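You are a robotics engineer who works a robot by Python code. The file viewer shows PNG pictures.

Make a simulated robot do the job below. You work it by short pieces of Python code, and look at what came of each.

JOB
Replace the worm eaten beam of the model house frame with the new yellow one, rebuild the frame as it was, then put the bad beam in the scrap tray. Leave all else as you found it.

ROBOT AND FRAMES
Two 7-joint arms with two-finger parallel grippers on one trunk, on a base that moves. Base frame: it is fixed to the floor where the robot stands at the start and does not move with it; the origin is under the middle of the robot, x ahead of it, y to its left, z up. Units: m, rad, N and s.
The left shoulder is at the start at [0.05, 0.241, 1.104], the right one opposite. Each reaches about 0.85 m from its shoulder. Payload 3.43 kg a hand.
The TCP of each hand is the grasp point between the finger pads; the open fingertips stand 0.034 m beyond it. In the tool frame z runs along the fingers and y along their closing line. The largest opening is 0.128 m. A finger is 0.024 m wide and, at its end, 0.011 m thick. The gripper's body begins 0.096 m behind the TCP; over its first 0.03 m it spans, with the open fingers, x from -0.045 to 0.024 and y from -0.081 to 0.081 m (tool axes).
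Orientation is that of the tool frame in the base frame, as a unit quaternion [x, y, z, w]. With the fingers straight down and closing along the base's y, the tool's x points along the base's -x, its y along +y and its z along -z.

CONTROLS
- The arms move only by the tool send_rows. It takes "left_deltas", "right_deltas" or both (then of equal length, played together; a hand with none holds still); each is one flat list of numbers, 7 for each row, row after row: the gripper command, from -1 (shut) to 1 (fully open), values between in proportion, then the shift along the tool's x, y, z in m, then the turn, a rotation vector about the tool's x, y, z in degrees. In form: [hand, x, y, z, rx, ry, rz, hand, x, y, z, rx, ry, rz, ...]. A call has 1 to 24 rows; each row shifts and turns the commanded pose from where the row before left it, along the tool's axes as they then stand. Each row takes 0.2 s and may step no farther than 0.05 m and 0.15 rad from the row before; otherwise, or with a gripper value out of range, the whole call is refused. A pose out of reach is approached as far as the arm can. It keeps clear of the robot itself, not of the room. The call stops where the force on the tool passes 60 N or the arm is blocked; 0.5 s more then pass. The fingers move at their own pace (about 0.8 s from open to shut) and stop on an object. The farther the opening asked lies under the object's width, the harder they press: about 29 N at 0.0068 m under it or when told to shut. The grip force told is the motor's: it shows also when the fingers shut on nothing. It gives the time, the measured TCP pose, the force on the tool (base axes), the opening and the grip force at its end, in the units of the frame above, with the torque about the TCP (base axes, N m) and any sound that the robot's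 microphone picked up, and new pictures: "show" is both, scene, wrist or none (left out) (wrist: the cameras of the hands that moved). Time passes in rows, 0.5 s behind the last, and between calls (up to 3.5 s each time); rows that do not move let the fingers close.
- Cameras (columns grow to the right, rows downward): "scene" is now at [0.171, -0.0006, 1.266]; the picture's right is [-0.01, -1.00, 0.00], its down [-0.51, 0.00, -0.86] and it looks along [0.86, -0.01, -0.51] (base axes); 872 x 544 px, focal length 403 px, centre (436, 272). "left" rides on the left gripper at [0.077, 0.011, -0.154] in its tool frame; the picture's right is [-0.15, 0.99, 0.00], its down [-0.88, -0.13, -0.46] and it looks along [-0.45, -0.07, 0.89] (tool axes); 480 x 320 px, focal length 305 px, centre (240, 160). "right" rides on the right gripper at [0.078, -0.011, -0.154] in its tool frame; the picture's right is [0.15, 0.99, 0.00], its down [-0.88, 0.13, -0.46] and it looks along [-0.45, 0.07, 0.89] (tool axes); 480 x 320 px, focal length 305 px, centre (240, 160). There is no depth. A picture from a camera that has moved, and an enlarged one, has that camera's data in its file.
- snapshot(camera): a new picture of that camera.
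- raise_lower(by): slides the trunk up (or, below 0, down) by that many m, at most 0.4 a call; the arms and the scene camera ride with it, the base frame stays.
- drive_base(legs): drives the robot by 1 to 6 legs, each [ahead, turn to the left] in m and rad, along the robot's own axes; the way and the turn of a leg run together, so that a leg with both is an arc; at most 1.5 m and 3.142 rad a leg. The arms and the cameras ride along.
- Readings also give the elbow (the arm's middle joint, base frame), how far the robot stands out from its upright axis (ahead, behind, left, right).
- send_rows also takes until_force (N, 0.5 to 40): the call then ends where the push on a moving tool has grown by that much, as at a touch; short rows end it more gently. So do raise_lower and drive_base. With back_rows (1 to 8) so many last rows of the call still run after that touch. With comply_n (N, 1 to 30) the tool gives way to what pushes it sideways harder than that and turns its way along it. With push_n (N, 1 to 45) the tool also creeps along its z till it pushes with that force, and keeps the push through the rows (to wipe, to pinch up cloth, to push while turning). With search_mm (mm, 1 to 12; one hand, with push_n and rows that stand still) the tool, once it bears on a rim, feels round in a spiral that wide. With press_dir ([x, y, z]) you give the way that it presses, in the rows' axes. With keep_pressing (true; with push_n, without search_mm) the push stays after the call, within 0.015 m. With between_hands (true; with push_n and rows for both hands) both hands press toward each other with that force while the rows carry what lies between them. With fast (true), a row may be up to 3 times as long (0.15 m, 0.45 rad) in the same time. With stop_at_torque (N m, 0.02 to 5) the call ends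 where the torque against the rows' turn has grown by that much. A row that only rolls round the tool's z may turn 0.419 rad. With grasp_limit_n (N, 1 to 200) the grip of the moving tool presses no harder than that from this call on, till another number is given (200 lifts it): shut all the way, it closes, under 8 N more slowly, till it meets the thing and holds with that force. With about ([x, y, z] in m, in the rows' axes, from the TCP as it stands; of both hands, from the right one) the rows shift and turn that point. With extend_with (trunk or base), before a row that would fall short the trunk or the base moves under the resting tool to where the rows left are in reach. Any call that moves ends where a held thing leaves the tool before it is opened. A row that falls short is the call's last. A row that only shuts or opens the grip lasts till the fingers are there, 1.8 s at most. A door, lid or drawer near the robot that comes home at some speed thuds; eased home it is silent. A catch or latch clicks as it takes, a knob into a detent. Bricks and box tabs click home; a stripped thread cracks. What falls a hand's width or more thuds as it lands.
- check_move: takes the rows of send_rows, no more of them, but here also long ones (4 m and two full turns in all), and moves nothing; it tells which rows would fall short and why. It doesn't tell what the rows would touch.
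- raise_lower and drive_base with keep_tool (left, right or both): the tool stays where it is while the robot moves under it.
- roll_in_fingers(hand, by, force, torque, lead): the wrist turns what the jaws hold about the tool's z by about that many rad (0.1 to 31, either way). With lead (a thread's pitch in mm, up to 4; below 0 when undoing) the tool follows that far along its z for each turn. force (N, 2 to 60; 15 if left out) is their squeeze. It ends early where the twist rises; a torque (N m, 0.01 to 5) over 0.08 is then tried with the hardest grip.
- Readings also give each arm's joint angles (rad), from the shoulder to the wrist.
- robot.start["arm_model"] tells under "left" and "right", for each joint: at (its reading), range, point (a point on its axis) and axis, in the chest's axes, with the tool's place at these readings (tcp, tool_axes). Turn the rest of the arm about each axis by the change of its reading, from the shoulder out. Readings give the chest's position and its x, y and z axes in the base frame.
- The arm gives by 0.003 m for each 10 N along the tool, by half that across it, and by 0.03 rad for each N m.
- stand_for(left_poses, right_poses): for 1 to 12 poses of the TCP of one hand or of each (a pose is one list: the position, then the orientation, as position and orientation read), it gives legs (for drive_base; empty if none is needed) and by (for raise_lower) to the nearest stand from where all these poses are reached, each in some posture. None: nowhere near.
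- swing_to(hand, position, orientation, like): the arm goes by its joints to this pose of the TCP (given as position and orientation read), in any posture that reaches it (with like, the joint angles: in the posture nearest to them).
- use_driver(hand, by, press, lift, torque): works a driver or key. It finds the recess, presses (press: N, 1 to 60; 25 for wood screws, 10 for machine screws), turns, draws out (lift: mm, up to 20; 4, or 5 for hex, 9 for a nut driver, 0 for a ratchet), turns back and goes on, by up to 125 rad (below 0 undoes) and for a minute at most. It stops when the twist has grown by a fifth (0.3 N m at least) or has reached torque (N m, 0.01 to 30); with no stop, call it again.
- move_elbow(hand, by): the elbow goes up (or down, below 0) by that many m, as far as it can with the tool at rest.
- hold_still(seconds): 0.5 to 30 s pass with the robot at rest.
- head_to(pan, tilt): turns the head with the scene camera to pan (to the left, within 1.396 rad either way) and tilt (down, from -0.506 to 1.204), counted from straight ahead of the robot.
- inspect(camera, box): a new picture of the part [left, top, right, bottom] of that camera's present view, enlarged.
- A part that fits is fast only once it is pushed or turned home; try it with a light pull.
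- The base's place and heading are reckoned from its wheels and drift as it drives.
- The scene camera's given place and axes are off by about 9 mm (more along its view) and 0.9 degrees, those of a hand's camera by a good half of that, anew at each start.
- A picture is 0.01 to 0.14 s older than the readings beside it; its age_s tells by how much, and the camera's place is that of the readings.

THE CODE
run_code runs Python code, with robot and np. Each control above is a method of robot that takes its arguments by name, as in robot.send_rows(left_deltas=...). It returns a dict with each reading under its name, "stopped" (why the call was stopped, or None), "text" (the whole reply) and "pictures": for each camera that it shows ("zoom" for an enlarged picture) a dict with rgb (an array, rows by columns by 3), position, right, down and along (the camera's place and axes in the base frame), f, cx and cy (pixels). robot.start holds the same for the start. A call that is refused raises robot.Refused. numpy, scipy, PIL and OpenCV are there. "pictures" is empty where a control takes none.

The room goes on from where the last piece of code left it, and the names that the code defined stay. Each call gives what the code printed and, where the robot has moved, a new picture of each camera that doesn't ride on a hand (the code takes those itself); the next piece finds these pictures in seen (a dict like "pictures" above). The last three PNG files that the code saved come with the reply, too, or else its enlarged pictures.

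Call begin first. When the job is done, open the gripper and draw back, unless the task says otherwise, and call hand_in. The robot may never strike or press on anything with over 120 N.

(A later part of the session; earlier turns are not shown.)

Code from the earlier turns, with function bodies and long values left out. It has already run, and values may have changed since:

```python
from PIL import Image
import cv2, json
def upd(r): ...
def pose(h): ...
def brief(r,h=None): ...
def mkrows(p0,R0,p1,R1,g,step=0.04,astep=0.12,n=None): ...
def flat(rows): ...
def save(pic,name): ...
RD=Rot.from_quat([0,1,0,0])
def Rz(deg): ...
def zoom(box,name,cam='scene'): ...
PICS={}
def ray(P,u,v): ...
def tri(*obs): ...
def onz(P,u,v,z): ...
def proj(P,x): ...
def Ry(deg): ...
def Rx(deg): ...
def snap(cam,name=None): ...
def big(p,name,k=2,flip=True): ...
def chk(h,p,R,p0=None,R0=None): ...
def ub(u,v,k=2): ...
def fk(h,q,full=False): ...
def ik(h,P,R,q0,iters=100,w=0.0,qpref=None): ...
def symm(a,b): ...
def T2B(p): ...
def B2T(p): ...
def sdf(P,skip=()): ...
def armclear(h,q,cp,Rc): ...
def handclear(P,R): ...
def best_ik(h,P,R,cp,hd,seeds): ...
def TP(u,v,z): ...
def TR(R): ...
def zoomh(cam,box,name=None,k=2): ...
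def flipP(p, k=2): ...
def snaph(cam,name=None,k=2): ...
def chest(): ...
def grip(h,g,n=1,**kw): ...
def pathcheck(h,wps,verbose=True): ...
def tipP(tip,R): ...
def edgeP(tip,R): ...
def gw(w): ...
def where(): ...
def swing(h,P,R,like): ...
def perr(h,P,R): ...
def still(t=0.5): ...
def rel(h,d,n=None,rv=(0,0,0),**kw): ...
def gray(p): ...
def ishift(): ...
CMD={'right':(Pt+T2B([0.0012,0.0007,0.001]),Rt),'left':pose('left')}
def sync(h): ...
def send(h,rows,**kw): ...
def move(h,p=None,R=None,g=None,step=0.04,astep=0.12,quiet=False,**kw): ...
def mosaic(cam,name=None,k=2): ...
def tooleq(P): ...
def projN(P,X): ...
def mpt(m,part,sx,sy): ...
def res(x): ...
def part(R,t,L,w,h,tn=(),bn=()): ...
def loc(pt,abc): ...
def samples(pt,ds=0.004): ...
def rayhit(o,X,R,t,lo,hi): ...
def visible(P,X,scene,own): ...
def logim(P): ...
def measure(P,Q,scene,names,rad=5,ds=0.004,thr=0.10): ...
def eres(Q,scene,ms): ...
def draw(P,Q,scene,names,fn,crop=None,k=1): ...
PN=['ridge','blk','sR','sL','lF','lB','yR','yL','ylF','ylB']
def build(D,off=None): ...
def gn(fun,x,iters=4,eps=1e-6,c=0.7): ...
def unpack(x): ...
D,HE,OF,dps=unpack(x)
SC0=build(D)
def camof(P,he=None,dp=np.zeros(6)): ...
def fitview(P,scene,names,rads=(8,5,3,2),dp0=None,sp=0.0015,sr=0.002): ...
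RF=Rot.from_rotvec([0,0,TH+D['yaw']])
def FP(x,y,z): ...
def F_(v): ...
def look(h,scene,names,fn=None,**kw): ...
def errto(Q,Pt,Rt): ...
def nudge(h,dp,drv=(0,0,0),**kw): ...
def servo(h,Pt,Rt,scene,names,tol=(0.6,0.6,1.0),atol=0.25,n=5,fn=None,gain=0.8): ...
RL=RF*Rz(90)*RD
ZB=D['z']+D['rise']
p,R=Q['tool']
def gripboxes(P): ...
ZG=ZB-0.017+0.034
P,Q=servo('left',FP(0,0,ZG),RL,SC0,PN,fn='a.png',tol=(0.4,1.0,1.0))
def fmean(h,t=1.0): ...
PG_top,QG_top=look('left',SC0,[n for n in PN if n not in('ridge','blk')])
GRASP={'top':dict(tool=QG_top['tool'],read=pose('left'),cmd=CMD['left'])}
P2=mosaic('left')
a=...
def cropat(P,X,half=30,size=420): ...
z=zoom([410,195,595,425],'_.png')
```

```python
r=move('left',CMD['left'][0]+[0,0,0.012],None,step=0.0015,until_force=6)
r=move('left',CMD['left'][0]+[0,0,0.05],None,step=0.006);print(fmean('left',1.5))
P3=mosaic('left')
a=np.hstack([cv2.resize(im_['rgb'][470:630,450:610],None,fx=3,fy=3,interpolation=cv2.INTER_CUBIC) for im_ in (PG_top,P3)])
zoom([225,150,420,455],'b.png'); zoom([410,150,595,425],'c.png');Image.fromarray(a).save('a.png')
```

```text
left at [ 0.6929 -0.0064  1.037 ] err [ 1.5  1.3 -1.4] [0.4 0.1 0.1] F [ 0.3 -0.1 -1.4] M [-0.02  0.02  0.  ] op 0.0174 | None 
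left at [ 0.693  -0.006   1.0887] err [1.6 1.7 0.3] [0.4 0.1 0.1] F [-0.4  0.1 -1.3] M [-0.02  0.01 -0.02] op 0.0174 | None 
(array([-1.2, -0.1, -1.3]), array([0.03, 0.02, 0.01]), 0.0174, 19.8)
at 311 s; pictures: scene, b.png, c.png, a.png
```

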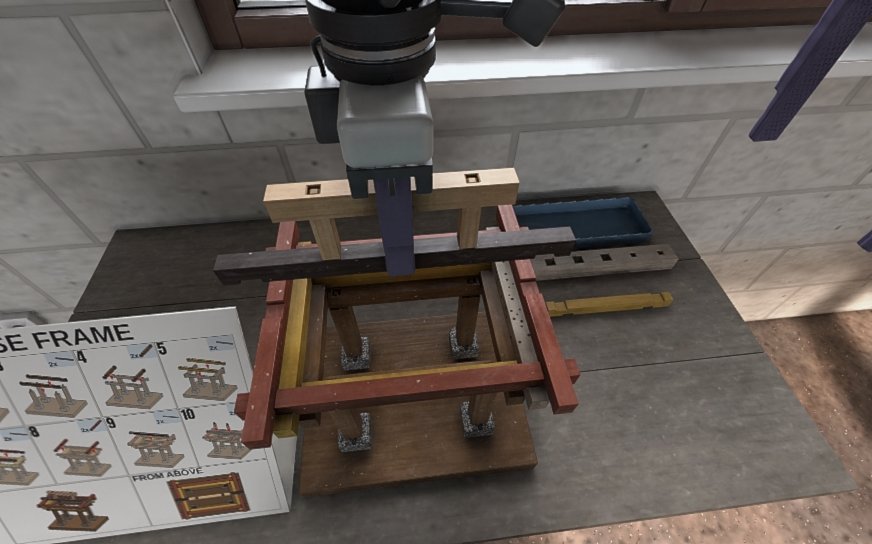

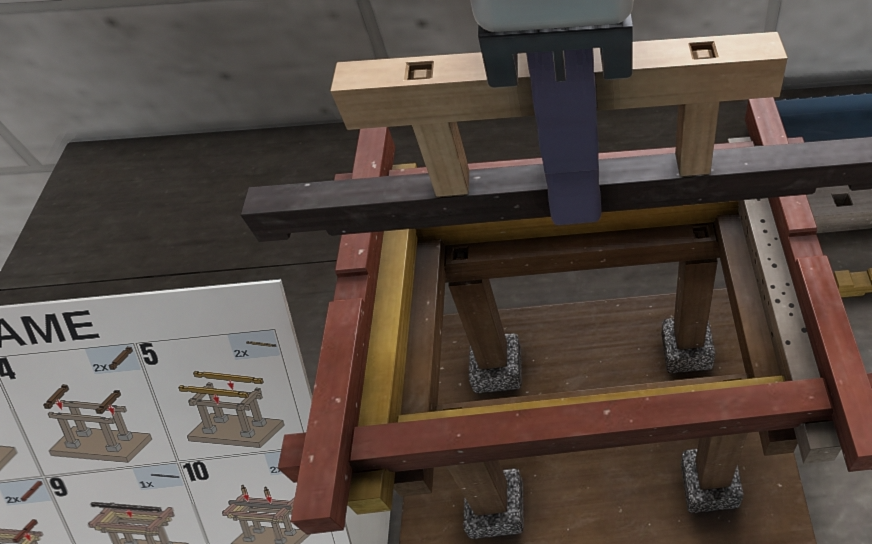

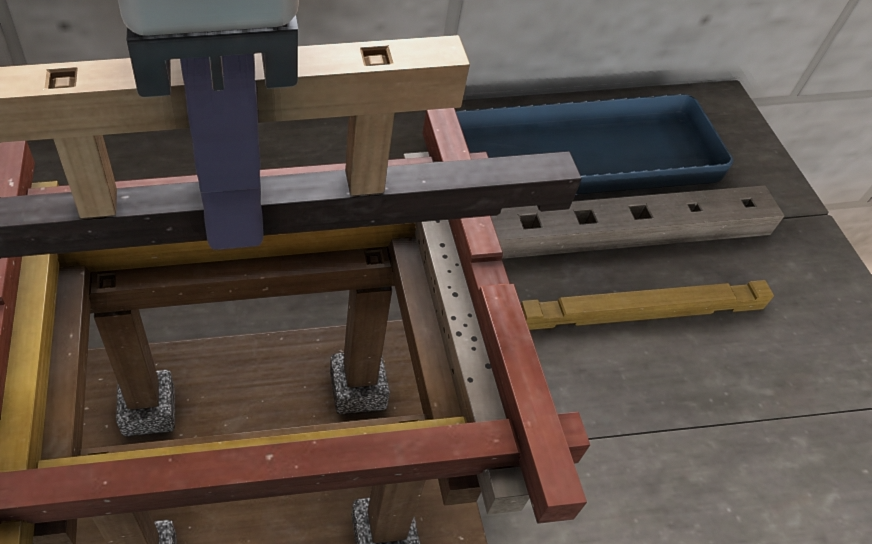

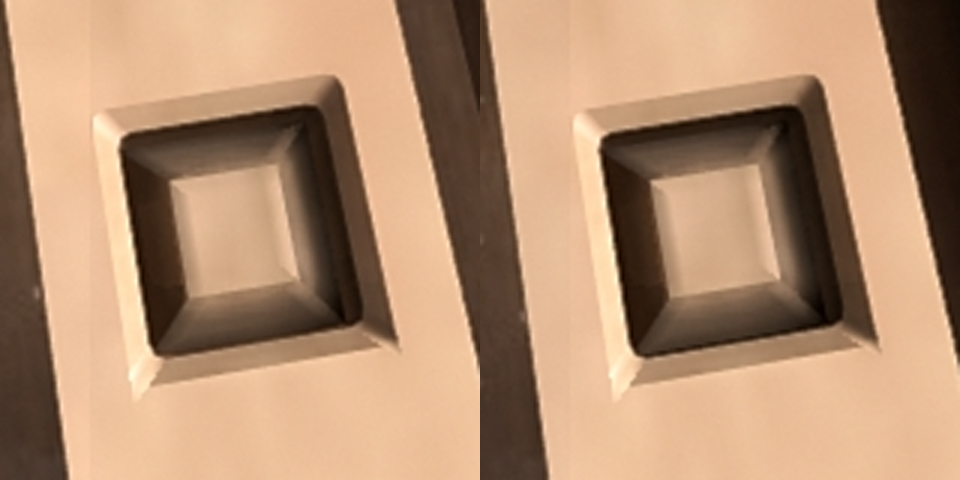

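```python
pathcheck('left',[(TP(0.70,0.0,1.12),RL),(TP(0.72,0.47,1.12),RL)])
r=move('left',CMD['left'][0]+[0,0,0.03],None,step=0.01,quiet=True)
r=move('left',TP(0.72,0.47,1.12),None,step=0.02);print(r['left_joint angles'])
def tenon(P): return cv2.resize(P['rgb'][470:630,450:610],None,fx=2,fy=2,interpolation=cv2.INTER_CUBIC)
SC={k:v for k,v in SC0.items() if k not in('ridge','blk','pL','pR')}
def names_(sc,ex=()): return [n for n in sc if n not in ex and n not in('pL','pR')]
RS=RF*RD      # for short beams: camera toward the robot
RLg=RF*Rz(-90)*RD   # for long beams: camera on the left
HG=0.034-0.016
r=grip('right',gw(0.045))
tgt=SC['sR']['t']+[0,0,HG]
pathcheck('right',[(tgt+[0,0,0.08],RS),(tgt,RS)])
r=move('right',tgt+[0,0,0.08],RS,step=0.03);still(0.5);print(r['right_joint angles'])
P,Q=servo('right',tgt+[0,0,0.08],RS,SC,names_(SC),fn='a.png',tol=(1,1,2),atol=0.35)
```

```text
to [ 0.7  -0.    1.12] arm 0.124 ridge hand 0.118 ridge ikerr 0.0000 [ 2.06  0.17 -1.69  1.53 -1.09  1.56 -0.28]
to [0.72 0.47 1.12] arm 0.152 ridge hand 0.146 ridge ikerr 0.0000 [ 2.11  1.18 -1.82  1.47 -1.39  1.84 -1.32]
left at [0.7204 0.4719 1.1202] err [0.4 1.9 0.2] [0.3 0.1 0.2] F [ 0.1 -0.7 -1.4] M [-0.01  0.01  0.03] op 0.0174 | None 
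[2.101, 1.176, -1.796, 1.463, -1.396, 1.859, -1.316]
to [ 0.6926 -0.141   1.0882] arm 0.120 ridge hand 0.115 ridge ikerr 0.0000 [ 1.83  0.71 -1.48  1.94 -1.29  1.74 -1.84]
to [ 0.6926 -0.141   1.0082] arm 0.040 ridge hand 0.036 ridge ikerr 0.0000 [ 1.69  0.73 -1.58  2.01 -1.46  1.6  -1.83]
right at [ 0.6943 -0.1416  1.0904] err [ 1.6 -0.6  2.2] [-0.6 -0.1  0.3] F [0.3 0.  0.1] M [ 0.01  0.03 -0.02] op 0.0453 | None 
[1.826, 0.71, -1.48, 1.939, -1.297, 1.747, -1.847]
 servo [ 0.46 -0.26  0.92] [-0.47  0.04  0.07] (0.25, 579, array([0.29, 0.19, 0.37]))
 servo [-0.49  1.25 -0.51] [ 0.08 -0.14  0.07] (0.31, 595, array([0.29, 0.19, 0.37]))
 servo [-0.74  0.01 -0.59] [ 0.01 -0.23  0.07] (0.3, 590, array([0.28, 0.19, 0.38]))
at 326 s; pictures: scene, a.png
```

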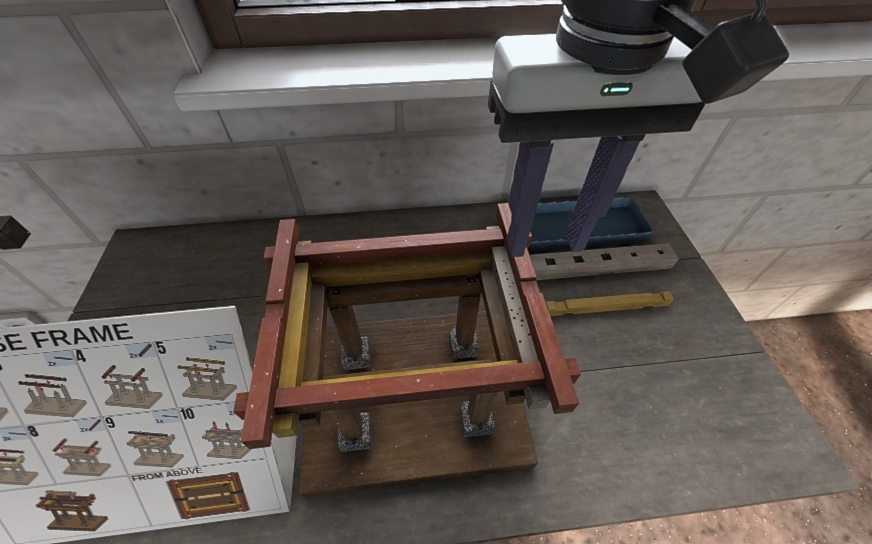

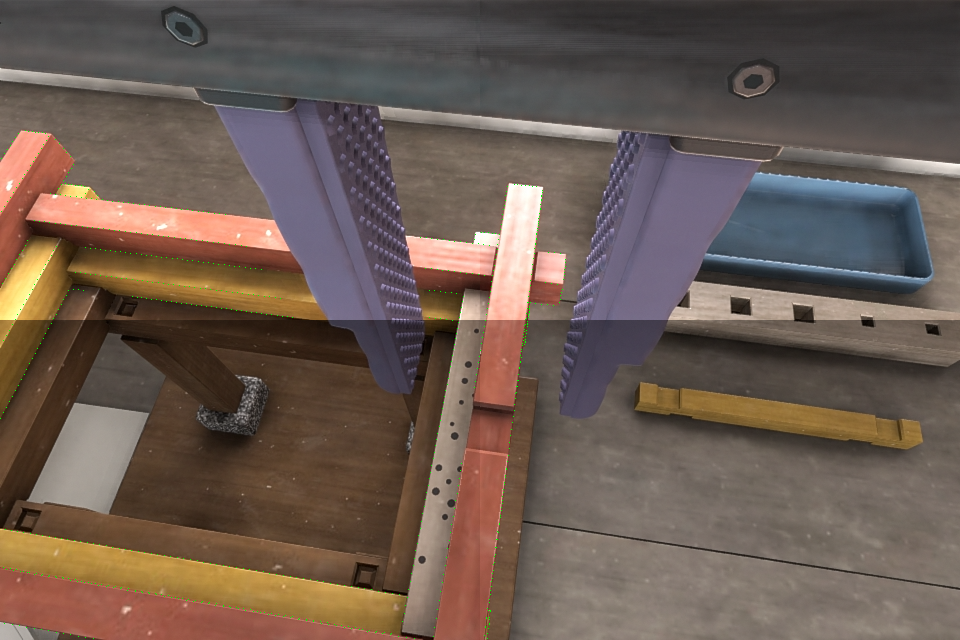

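```python
def addbrown(sc):
    z=D['z'];d=0.012;pm=lambda a:(-a,a)
    for n,s_ in(('bR',-1),('bL',1)): sc[n]=part(RF,FP(0,s_*0.105,z-4*d),0.100,0.018,0.022,pm(0.075),pm(0.06))
    for n,s_ in(('blF',-1),('blB',1)): sc[n]=part(RF*Rz(90),FP(s_*0.06,0,z-5*d),0.130,0.018,0.022,pm(0.105),(-0.085,0.085))
for sc_ in (SC0,SC):
    addbrown(sc_)
    for n in('ylF','ylB'): sc_[n]['bn']=[-0.105,0.105]
HG=0.016
def close(h,lim=22):
    grip(h,gw(0.03));grip(h,gw(0.023));f0=fmean(h)
    grip(h,-1,n=4,grasp_limit_n=7);still(0.5)
    grip(h,-1,n=3,grasp_limit_n=lim);f1=fmean(h,1.0);print(' closed',f0[:2],'->',f1)
def inhand(Q,pt):
    p,R=Q['tool'];return dict(pt,R=R.inv()*pt['R'],t=R.inv().apply(pt['t']-p))
def placed(tool,ih):
    p,R=tool;return dict(ih,R=R*ih['R'],t=p+R.apply(ih['t']))
def pick_frame(n,Rg,fn='a.png'):
    h='right';tgt=SC[n]['t']+[0,0,HG]
    dz=0.035-(F_(pose(h)[0]-tgt)[2]);r=move(h,CMD[h][0]+[0,0,dz],None,step=0.012,quiet=True);still(0.5)
    P,Q=look(h,SC,names_(SC));e,a=errto(Q,tgt,Rg);print(' hover',F_(e*1000).round(2),np.degrees(F_(a)).round(2),P['q'])
    assert np.abs(e[:2]).max()<0.005
    r=nudge(h,-e,-0.6*a,step=0.005,until_force=4);still(0.5)
    assert not r['stopped']
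    lat=np.abs(F_(Rg.apply([0,1,0])))[:2]>0.5
    P,Q=servo(h,tgt,Rg,SC,names_(SC),tol=(*np.where(lat,0.45,1.0),0.9),atol=0.33,n=6)
    close(h)
    P,Q=look(h,SC,names_(SC,[n]));ih=inhand(Q,SC[n]);print(' in hand',ih['t']*1000,P['q'])
    GRASP[n]=dict(tool=Q['tool'],read=pose(h),cmd=CMD[h],ih=ih,P=P,Rg=Rg)
    draw(P,Q,SC,names_(SC),fn)
def lift_out(n,dz=0.05):
    h='right'
    r=move(h,CMD[h][0]+[0,0,0.014],None,step=0.0015,until_force=5)
    if r['stopped']: return r
    r=move(h,CMD[h][0]+[0,0,dz],None,step=0.008);SC.pop(n,None);return r
pick_frame('sR',RS)
```

```text
hover [-1.53 -0.2  36.77] [-0.  -0.   0.1] (0.31, 625, array([0.21, 0.12, 0.33]))
 servo [ 2.71 -0.88 -0.08] [-0.01  0.03  0.1 ] (0.33, 486, array([0.17, 0.1 , 0.3 ]))
 servo [ 0.28 -0.48 -0.4 ] [0.07 0.03 0.06] (0.38, 494, array([0.15, 0.1 , 0.31]))
 servo [0.51 0.69 0.96] [-0.02  0.03  0.1 ] (0.31, 503, array([0.16, 0.09, 0.3 ]))
 servo [-0.02 -0.8   0.77] [-0.01  0.13  0.03] (0.33, 493, array([0.15, 0.1 , 0.31]))
 servo [-0.87  0.51 -0.36] [-0.02  0.04  0.11] (0.3, 501, array([0.14, 0.09, 0.31]))
 servo [ 0.24  0.46 -0.19] [-0.01  0.14 -0.38] (0.25, 479, array([0.15, 0.09, 0.31]))
 closed (array([-0.7, -0.8,  0. ]), array([ 0.  ,  0.01, -0.01])) -> (array([0.2, 0.1, 0.8]), array([-0.01,  0.  ,  0.02]), 0.0179, 19.8)
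 in hand [-0.1348 -0.6843 15.2644] (0.3, 374, array([0.17, 0.2 , 0.35]))
at 342 s; pictures: scene, a.png
```

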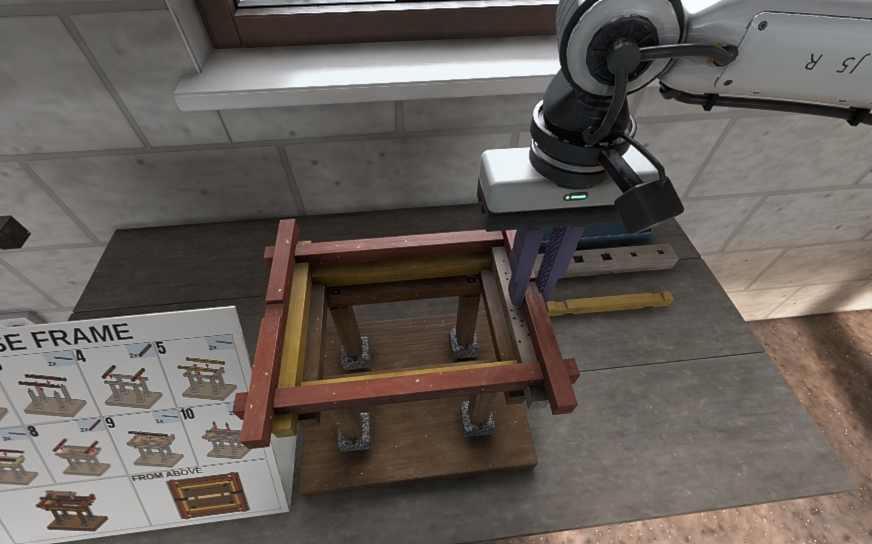

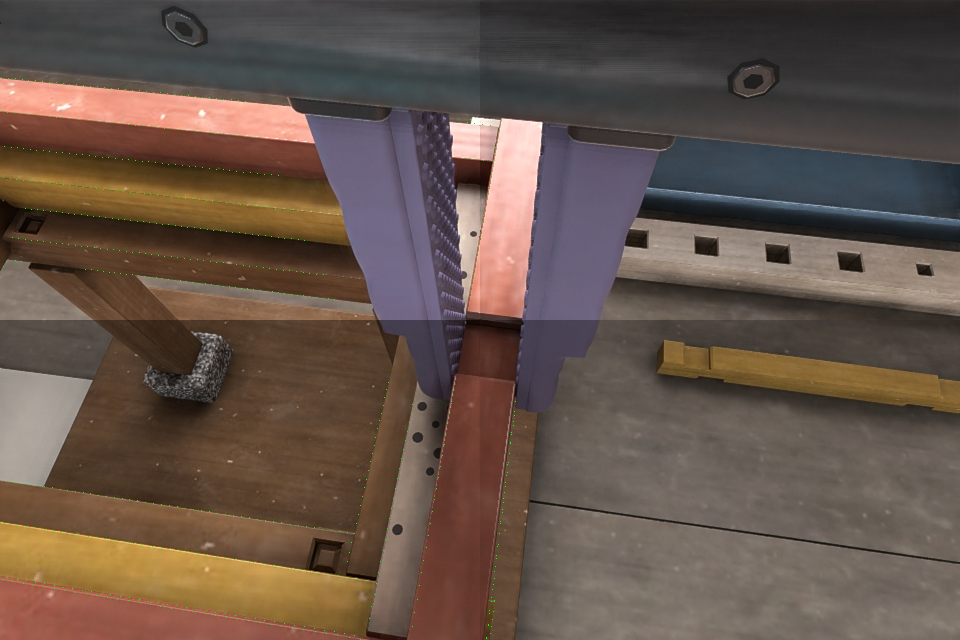

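```python
SLOT={'sR':0.57,'sL':0.62,'lF':0.67,'lB':0.72,'yR':0.77}
VS=-0.39
STG={}
RTb=TR(Rz(-90)*RD)
def setdown(h,ztouch):
    p,R=CMD[h];dz=ztouch+0.008-pose(h)[0][2]
    r=move(h,p+[0,0,dz],None,step=0.012,quiet=True)
    r=move(h,CMD[h][0]+[0,0,-0.016],None,step=0.0012,until_force=2.5,quiet=True)
    assert r['stopped'],'no touch'
    r=move(h,CMD[h][0]+[0,0,-0.0007],None,quiet=True);print(' down',B2T(pose(h)[0]),fmean(h))
def release(h,wd=0.04):
    grip(h,gw(0.024));grip(h,gw(wd))
def to_table(n):
    h='right';ih=GRASP[n]['ih'];z=max(CMD[h][0][2],1.06)
    w=[(TP(0.68,-0.34,z),RTb),(TP(SLOT[n],VS,0.93),RTb),(TP(SLOT[n],VS,0.80),RTb)]
    move(h,w[0][0],w[0][1],step=0.025,astep=0.08,quiet=True)
    move(h,TP(0.68,VS,1.0),RTb,step=0.025,quiet=True)
    for p_,R_ in w[1:]: r=move(h,p_,R_,step=0.025,quiet=True)
    still(0.5);e,a=perr(h,*w[2]);nudge(h,-T2B(e)/1000*0.8);print(r['right_joint angles'])
    setdown(h,0.742+ih['t'][2])
    P=mosaic(h);STG[n]=dict(read=pose(h),P=P,part=placed(pose(h),ih))
    release(h)
    move(h,CMD[h][0]+[0,0,0.03],None,step=0.006,quiet=True);move(h,CMD[h][0]+[0,0,0.06],None,step=0.02,quiet=True)
r=lift_out('sR');zoom([410,195,595,425],'b.png')
to_table('sR')
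P=mosaic('right','a.png')
```

```text
right at [ 0.6922 -0.1412  1.0214] err [ 0.1 -0.5  3.4] [-0.3  0.4  0.2] F [-0.7 -0.6 -0.4] M [ 0.01 -0.    0.01] op 0.0179 | None 
right at [ 0.6906 -0.1424  1.072 ] err [-1.5 -1.6  4. ] [-0.3  0.2  0.2] F [-0.3 -0.6 -0.4] M [ 0.03  0.04 -0.05] op 0.0179 | None 
[1.332, 1.599, -1.984, 2.189, -1.984, 1.052, -0.831]
right at [ 0.5688 -0.3906  0.7596] err [-0.9 -3.5 11.4] [-0.  -0.   0.2] F [-0.8 -1.5  1.1] M [ 0.13 -0.    0.03] op 0.0179 | stopped in row 10 (right hand): the force on the tool changed by as much as was asked; the commanded pose now lies on the row's line, as far along as the tool got 
 down [ 0.5688 -0.3904  0.7595] (array([-1.6, -1.1,  2.8]), array([0.18, 0.02, 0.03]), 0.0179, 20.7)
at 365 s; pictures: scene, b.png, a.png
```

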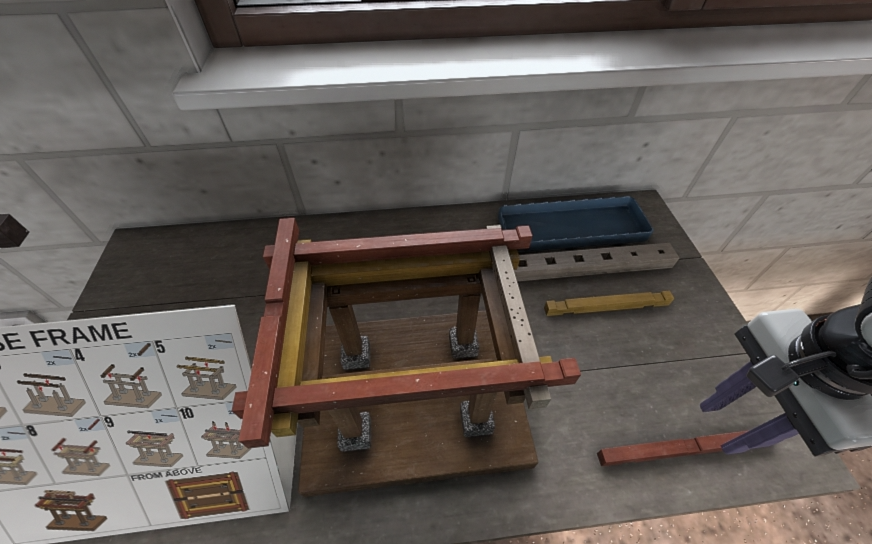

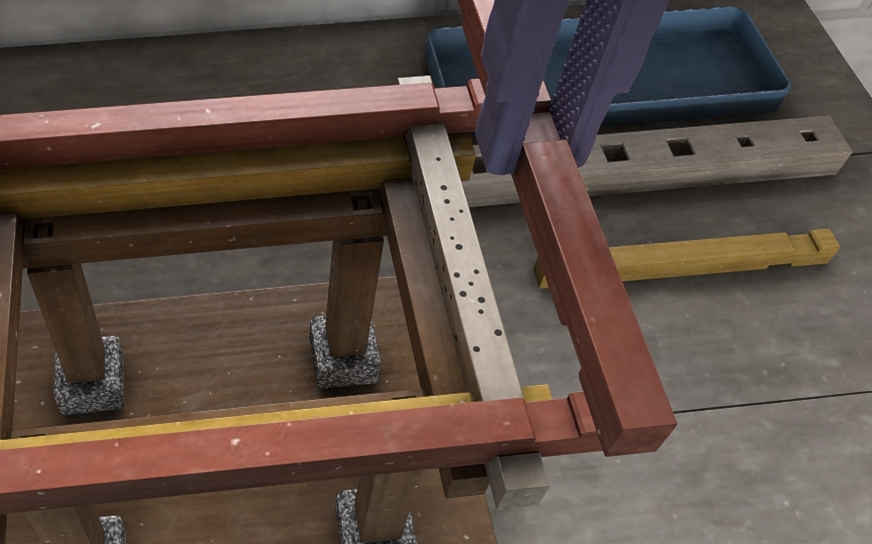

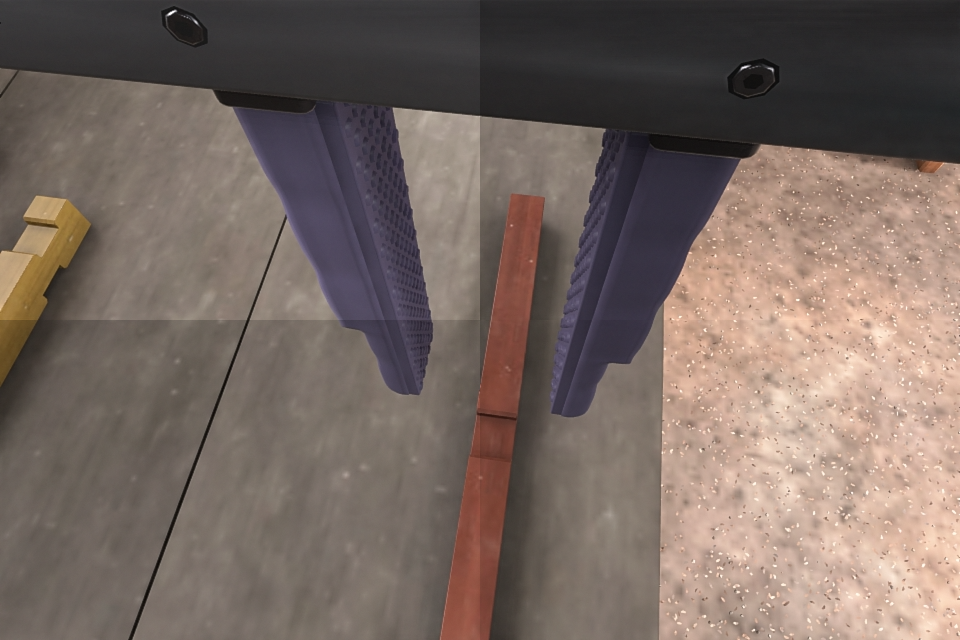

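```python
def goto_frame(n_or_t,Rg,dz=0.075):
    h='right';tgt=(SC0[n_or_t]['t']+[0,0,HG]) if isinstance(n_or_t,str) else n_or_t
    p=B2T(CMD[h][0])
    w=[]
    if p[1]<-0.25:
        if p[2]<0.93: w.append((TP(p[0],p[1],0.93),CMD[h][1]))
        w+= [(TP(0.68,VS,1.0),RTb),(TP(0.68,-0.34,1.07),RTb)]
    w.append((np.r_[tgt[:2],max(1.07,tgt[2]+dz)],Rg))
    if tgt[2]+dz<1.07: w.append((tgt+[0,0,dz],Rg))
    for p_,R_ in w:
        t=chk(h,p_,R_,*CMD[h])
        assert 'short' not in t,t
        r=move(h,p_,R_,step=0.025,astep=0.08,quiet=True)
    still(0.5);print(r['right_joint angles'])
goto_frame('sL',RS)
pick_frame('sL',RS)
PL=mosaic('left');Image.fromarray(np.hstack([tenon(PG_top),tenon(PL)])).save('b.png')
```

```text
[1.751, -0.168, -1.408, 1.239, -1.447, 1.758, -1.676]
 hover [-1.05  2.82 37.68] [-0.13 -0.3   0.36] (0.36, 414, array([0.28, 0.16, 0.43]))
 servo [ 1.65  0.52 -0.64] [-0.09  0.25  0.02] (0.35, 344, array([0.22, 0.11, 0.36]))
 servo [ 0.59 -0.51 -0.78] [-0.09  0.15  0.01] (0.37, 338, array([0.21, 0.12, 0.37]))
 servo [-0.06 -0.08 -0.07] [-0.24 -0.2  -0.08] (0.4, 345, array([0.22, 0.12, 0.37]))
 closed (array([-0.3,  0.1,  0.2]), array([ 0.01, -0.01, -0.02])) -> (array([-0.3,  1.9,  0.4]), array([ 0.05,  0.03, -0.02]), 0.0178, 22.9)
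 in hand [ 0.2488  0.5192 15.3887] (0.28, 259, array([0.23, 0.19, 0.37]))
at 387 s; pictures: scene, a.png, b.png
```

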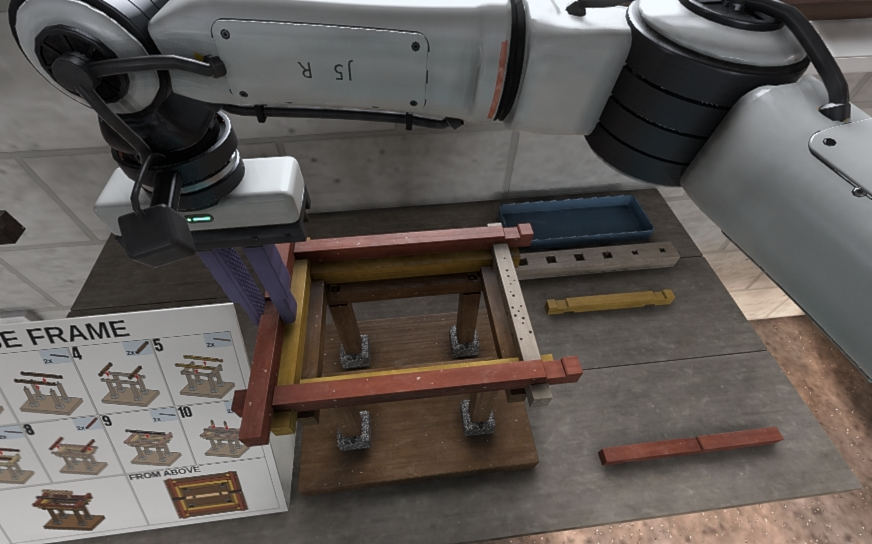

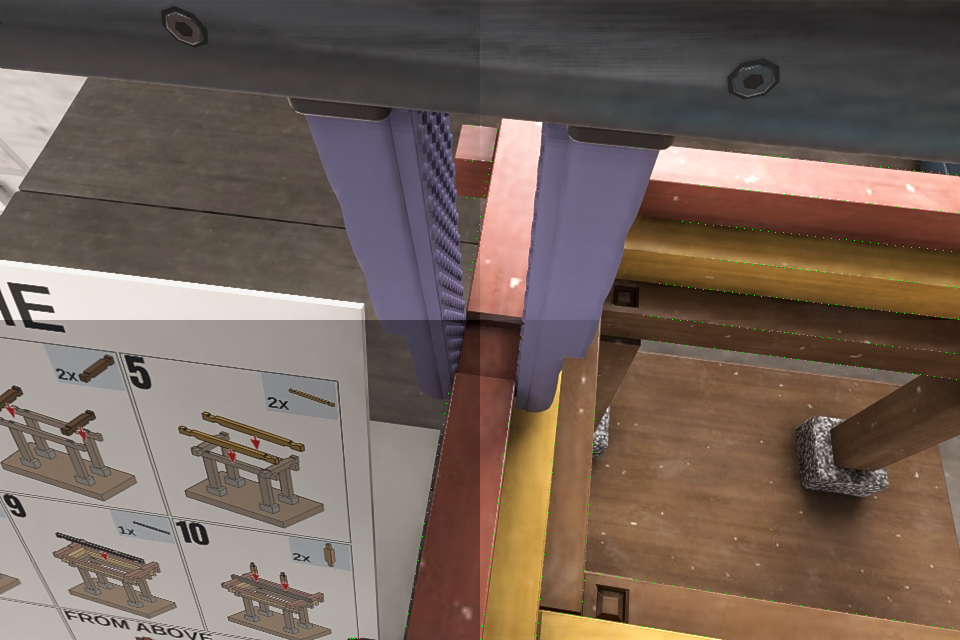

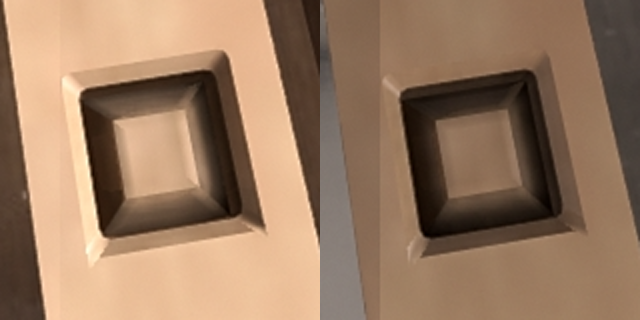

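```python
nudge('right',RF.apply([0,0.0004,0]));print(fmean('right'))
r=lift_out('sL');assert not r['stopped']
to_table('sL')
P=mosaic('right','a.png')
```

```text
(array([-0.4, -0. ,  0. ]), array([-0.01,  0.04, -0.04]), 0.0178, 22.6)
right at [0.6906 0.1288 1.0197] err [-0.6  2.2 -4.7] [-0.5 -0.3  0.2] F [0.3 0.4 0.4] M [ 0.    0.01 -0.01] op 0.0178 | None 
right at [0.6929 0.1286 1.0687] err [ 1.7  2.  -5.7] [-0.5 -0.3  0.2] F [ 0.4  0.2 -0.2] M [ 0.01 -0.01  0.01] op 0.0178 | None 
[1.218, 1.459, -1.801, 2.046, -1.899, 1.084, -0.859]
right at [ 0.6201 -0.3901  0.758 ] err [0.6 1.2 7. ] [-0.3  0.2  0.1] F [ 0.1 -0.3  0.9] M [-0.08  0.06 -0.02] op 0.0178 | stopped in row 10 (right hand): the force on the tool changed by as much as was asked; the commanded pose now lies on the row's line, as far along as the tool got 
 down [ 0.6201 -0.3901  0.758 ] (array([-0.6,  0.4, -0.6]), array([-0.06,  0.  , -0.05]), 0.0178, 22.6)
at 411 s; pictures: scene, a.png
```

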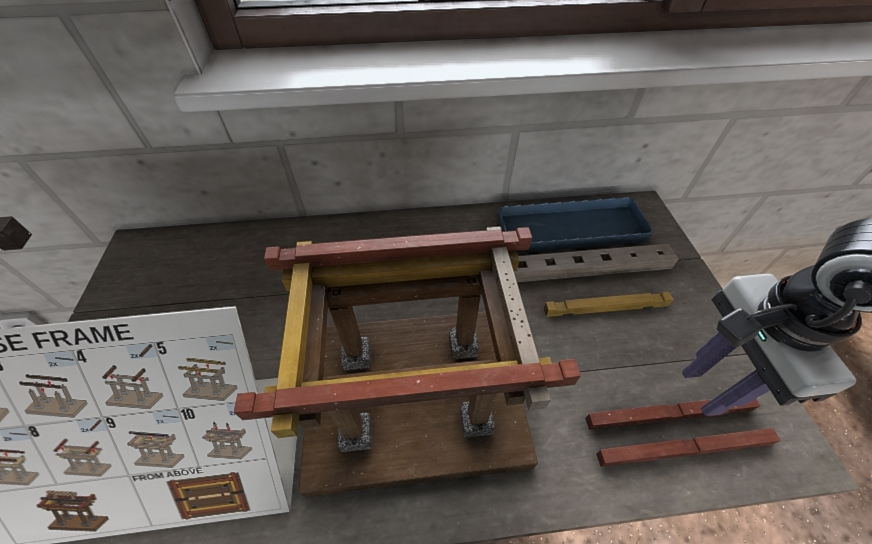

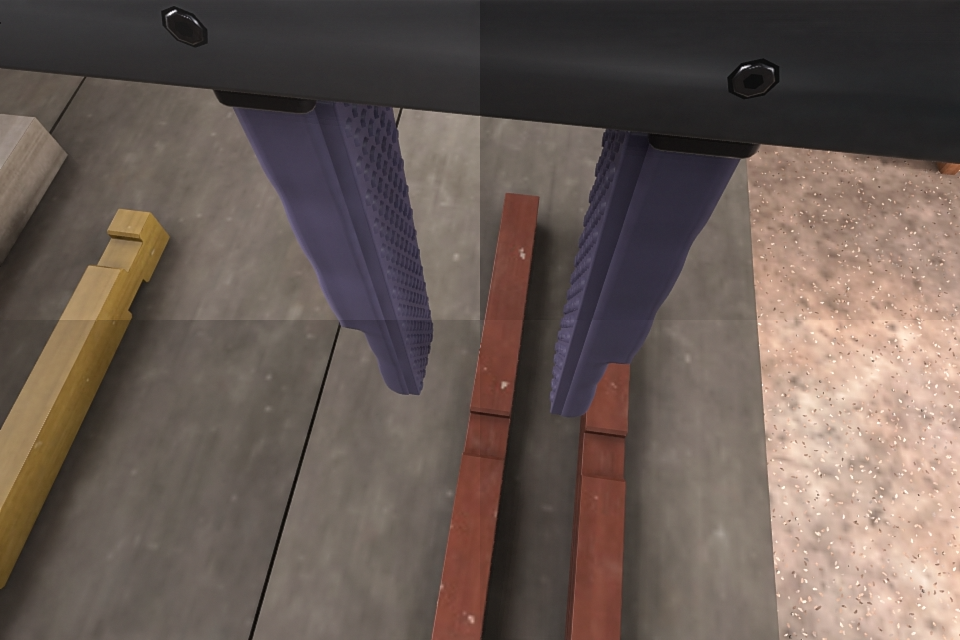

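```python
goto_frame('lF',RLg)
pick_frame('lF',RLg)
```

```text
[1.747, 0.3, -1.407, 2.021, -1.328, 1.688, 0.222]
 hover [ 1.06 -1.74 31.89] [ 0.15 -0.19 -0.06] (0.34, 574, array([0.14, 0.4 , 0.34]))
 servo [-0.31  2.19 -0.26] [ 0.15 -0.21 -0.12] (0.3, 432, array([0.11, 0.31, 0.32]))
 servo [-0.46  0.24 -0.09] [ 0.16 -0.19 -0.12] (0.32, 429, array([0.13, 0.53, 0.35]))
 servo [ 0.78 -0.89 -0.71] [-0.35  0.26 -0.1 ] (0.35, 397, array([0.14, 0.57, 0.38]))
 servo [-0.01  0.15  0.29] [-0.04  0.07  0.27] (0.37, 433, array([0.12, 0.46, 0.35]))
 closed (array([ 0.3, -0.8, -0.1]), array([0.  , 0.01, 0.01])) -> (array([ 0.2, -0.8,  0.4]), array([-0.01,  0.01, -0.03]), 0.0176, 19.7)
 in hand [-0.6979 -0.2533 16.8116] (0.22, 275, array([0.23, 0.48, 0.43]))
at 432 s; pictures: scene, a.png
```

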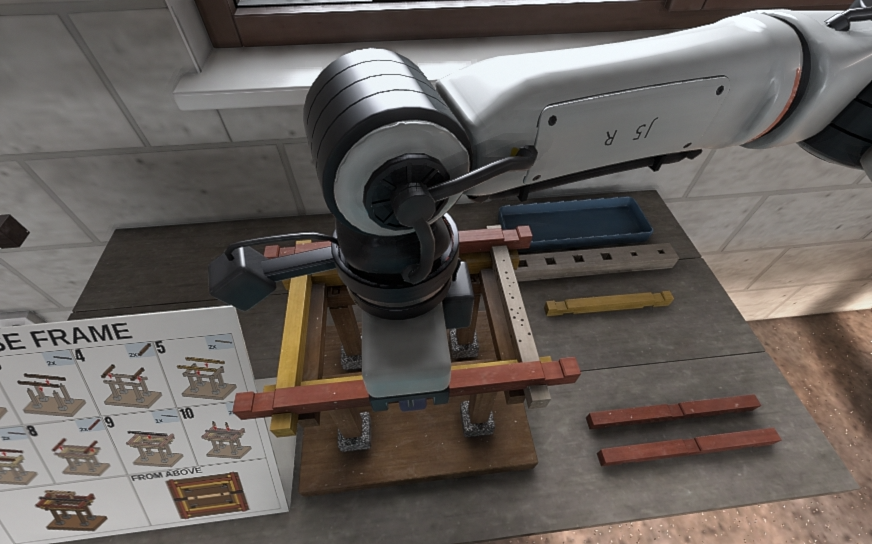

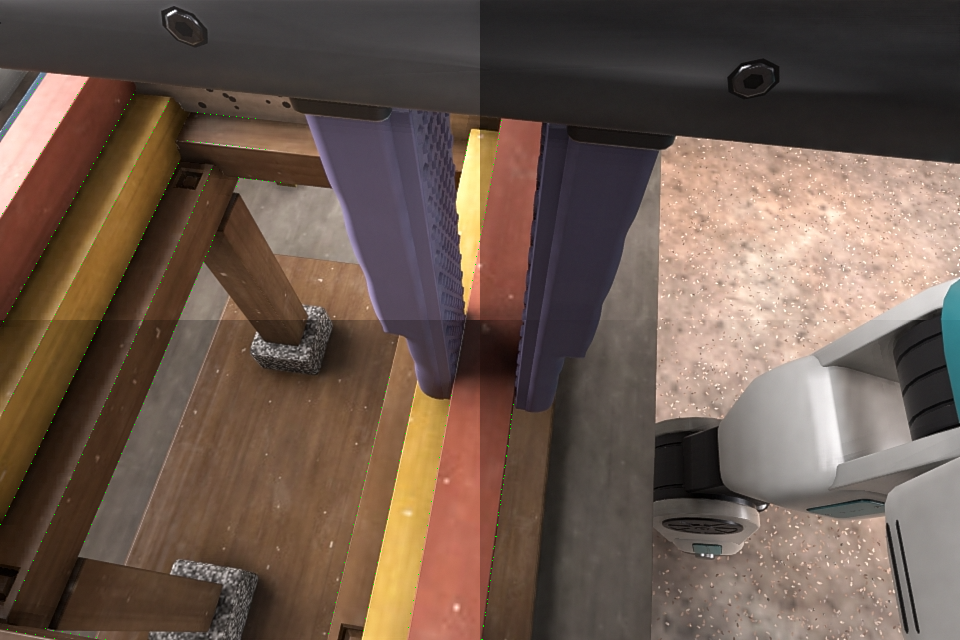

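```python
r=lift_out('lF',0.07);assert not r['stopped']
to_table('lF')
P=mosaic('right','b.png')
goto_frame('lB',RLg)
pick_frame('lB',RLg)
```

```text
right at [ 0.6024 -0.0072  1.0091] err [ 1.2 -1.5 -1.2] [-0.  -0.1 -0.1] F [ 0.3 -0.2 -0.1] M [ 0.01  0.03 -0.01] op 0.0176 | None 
right at [ 0.6002 -0.006   1.079 ] err [-1.  -0.3 -1.3] [ 0.  -0.2 -0.1] F [-0.1  0.8 -1.3] M [0.02 0.04 0.01] op 0.0176 | None 
[1.054, 1.342, -1.553, 1.876, -1.848, 1.141, -0.932]
right at [ 0.6699 -0.392   0.76  ] err [ 0.7 -2.2  9.7] [-0.1 -0.2 -0.2] F [-0.1 -0.2  0.1] M [-0.06 -0.02 -0.01] op 0.0176 | stopped in row 8 (right hand): the force on the tool changed by as much as was asked; the commanded pose now lies on the row's line, as far along as the tool got 
 down [ 0.6699 -0.392   0.76  ] (array([-0.7, -0.8,  3.2]), array([0.04, 0.  , 0.03]), 0.0176, 19.9)
[1.695, 0.201, -1.421, 1.342, -1.492, 1.763, -0.375]
 hover [-1.05  1.83 34.48] [ 0.13 -0.18  0.13] (0.4, 463, array([0.17, 0.42, 0.39]))
 servo [ 1.6   0.   -0.81] [ 0.19 -0.02  0.14] (0.19, 304, array([0.12, 0.48, 0.41]))
 servo [0.22 1.03 1.16] [-0.07 -0.2  -0.15] (0.29, 318, array([0.13, 0.49, 0.41]))
 servo [ 0.47 -1.06  0.15] [ 0.03  0.31 -0.11] (0.27, 317, array([0.13, 0.48, 0.39]))
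 servo [-0.75 -0.23 -0.16] [-0.13 -0.14 -0.15] (0.31, 313, array([0.13, 0.48, 0.42]))
 servo [-0.56 -0.03 -0.14] [-0.13 -0.14  0.34] (0.36, 312, array([0.14, 0.51, 0.42]))
 servo [ 0.16  0.69 -0.34] [ 0.04  0.45 -0.17] (0.17, 319, array([0.12, 0.46, 0.39]))
 closed (array([ 0.6, -0.3,  0.2]), array([ 0.01,  0.01, -0.03])) -> (array([-0.4,  0.6, -0.2]), array([-0.01,  0.01,  0.02]), 0.0177, 22.5)
 in hand [-0.5807 -0.2338 15.1142] (0.12, 211, array([0.17, 0.49, 0.46]))
at 479 s; pictures: scene, b.png, a.png
```

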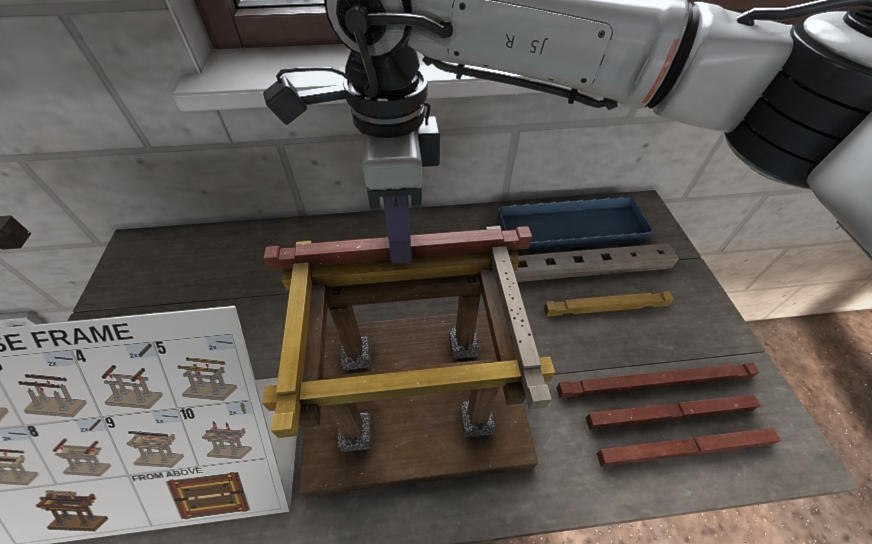

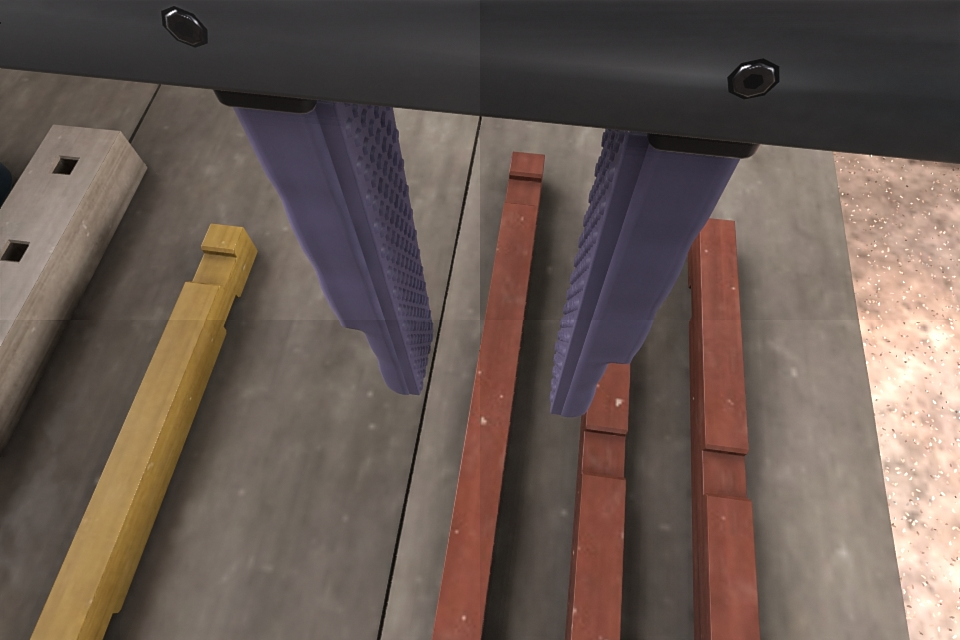

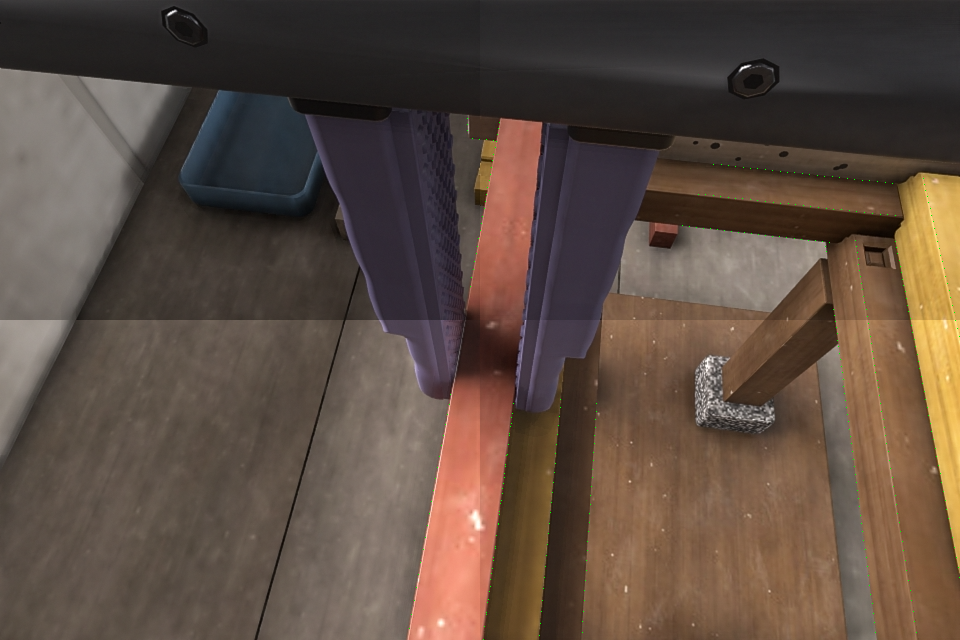

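```python
r=lift_out('lB',0.07);assert not r['stopped']
to_table('lB')
PICS['open_a']=zoom([255,225,420,445],'b.png'); PICS['open_b']=zoom([420,215,570,420],'c.png')
goto_frame('yR',RS,dz=0.09)
P,Q=look('right',SC,names_(SC),'a.png');print(P['q'],P['dp']*1000);PICS['bad_in_place']=(P,Q)
```

```text
right at [ 0.7822 -0.0056  1.01  ] err [-0.3  1.7  1.1] [ 0.2  0.2 -0. ] F [-0.1 -0.5  0. ] M [0.   0.02 0.01] op 0.0177 | None 
right at [ 0.783  -0.0067  1.0782] err [ 0.5  0.6 -0.7] [ 0.2  0.2 -0. ] F [ 0.1  0.6 -0.4] M [-0.03  0.01  0.  ] op 0.0177 | None 
[1.248, 1.215, -1.707, 1.695, -1.745, 1.147, -1.005]
right at [ 0.72  -0.389  0.758] err [0.9 1.4 9.7] [ 0.3 -0.2 -0. ] F [-0.3 -0.4  0.4] M [-0.02 -0.01  0.02] op 0.0177 | stopped in row 7 (right hand): the force on the tool changed by as much as was asked; the commanded pose now lies on the row's line, as far along as the tool got 
 down [ 0.72   -0.389   0.7579] (array([-0.2, -0.8,  2.4]), array([0.08, 0.09, 0.07]), 0.0177, 22.6)
[1.731, 0.665, -1.41, 1.937, -1.356, 1.77, -1.801]
(0.27, 593, array([0.27, 0.2 , 0.37])) [0.6662 0.7961 0.5357 0.2723 0.1842 0.8032]
at 509 s; pictures: scene, b.png, c.png, a.png
```

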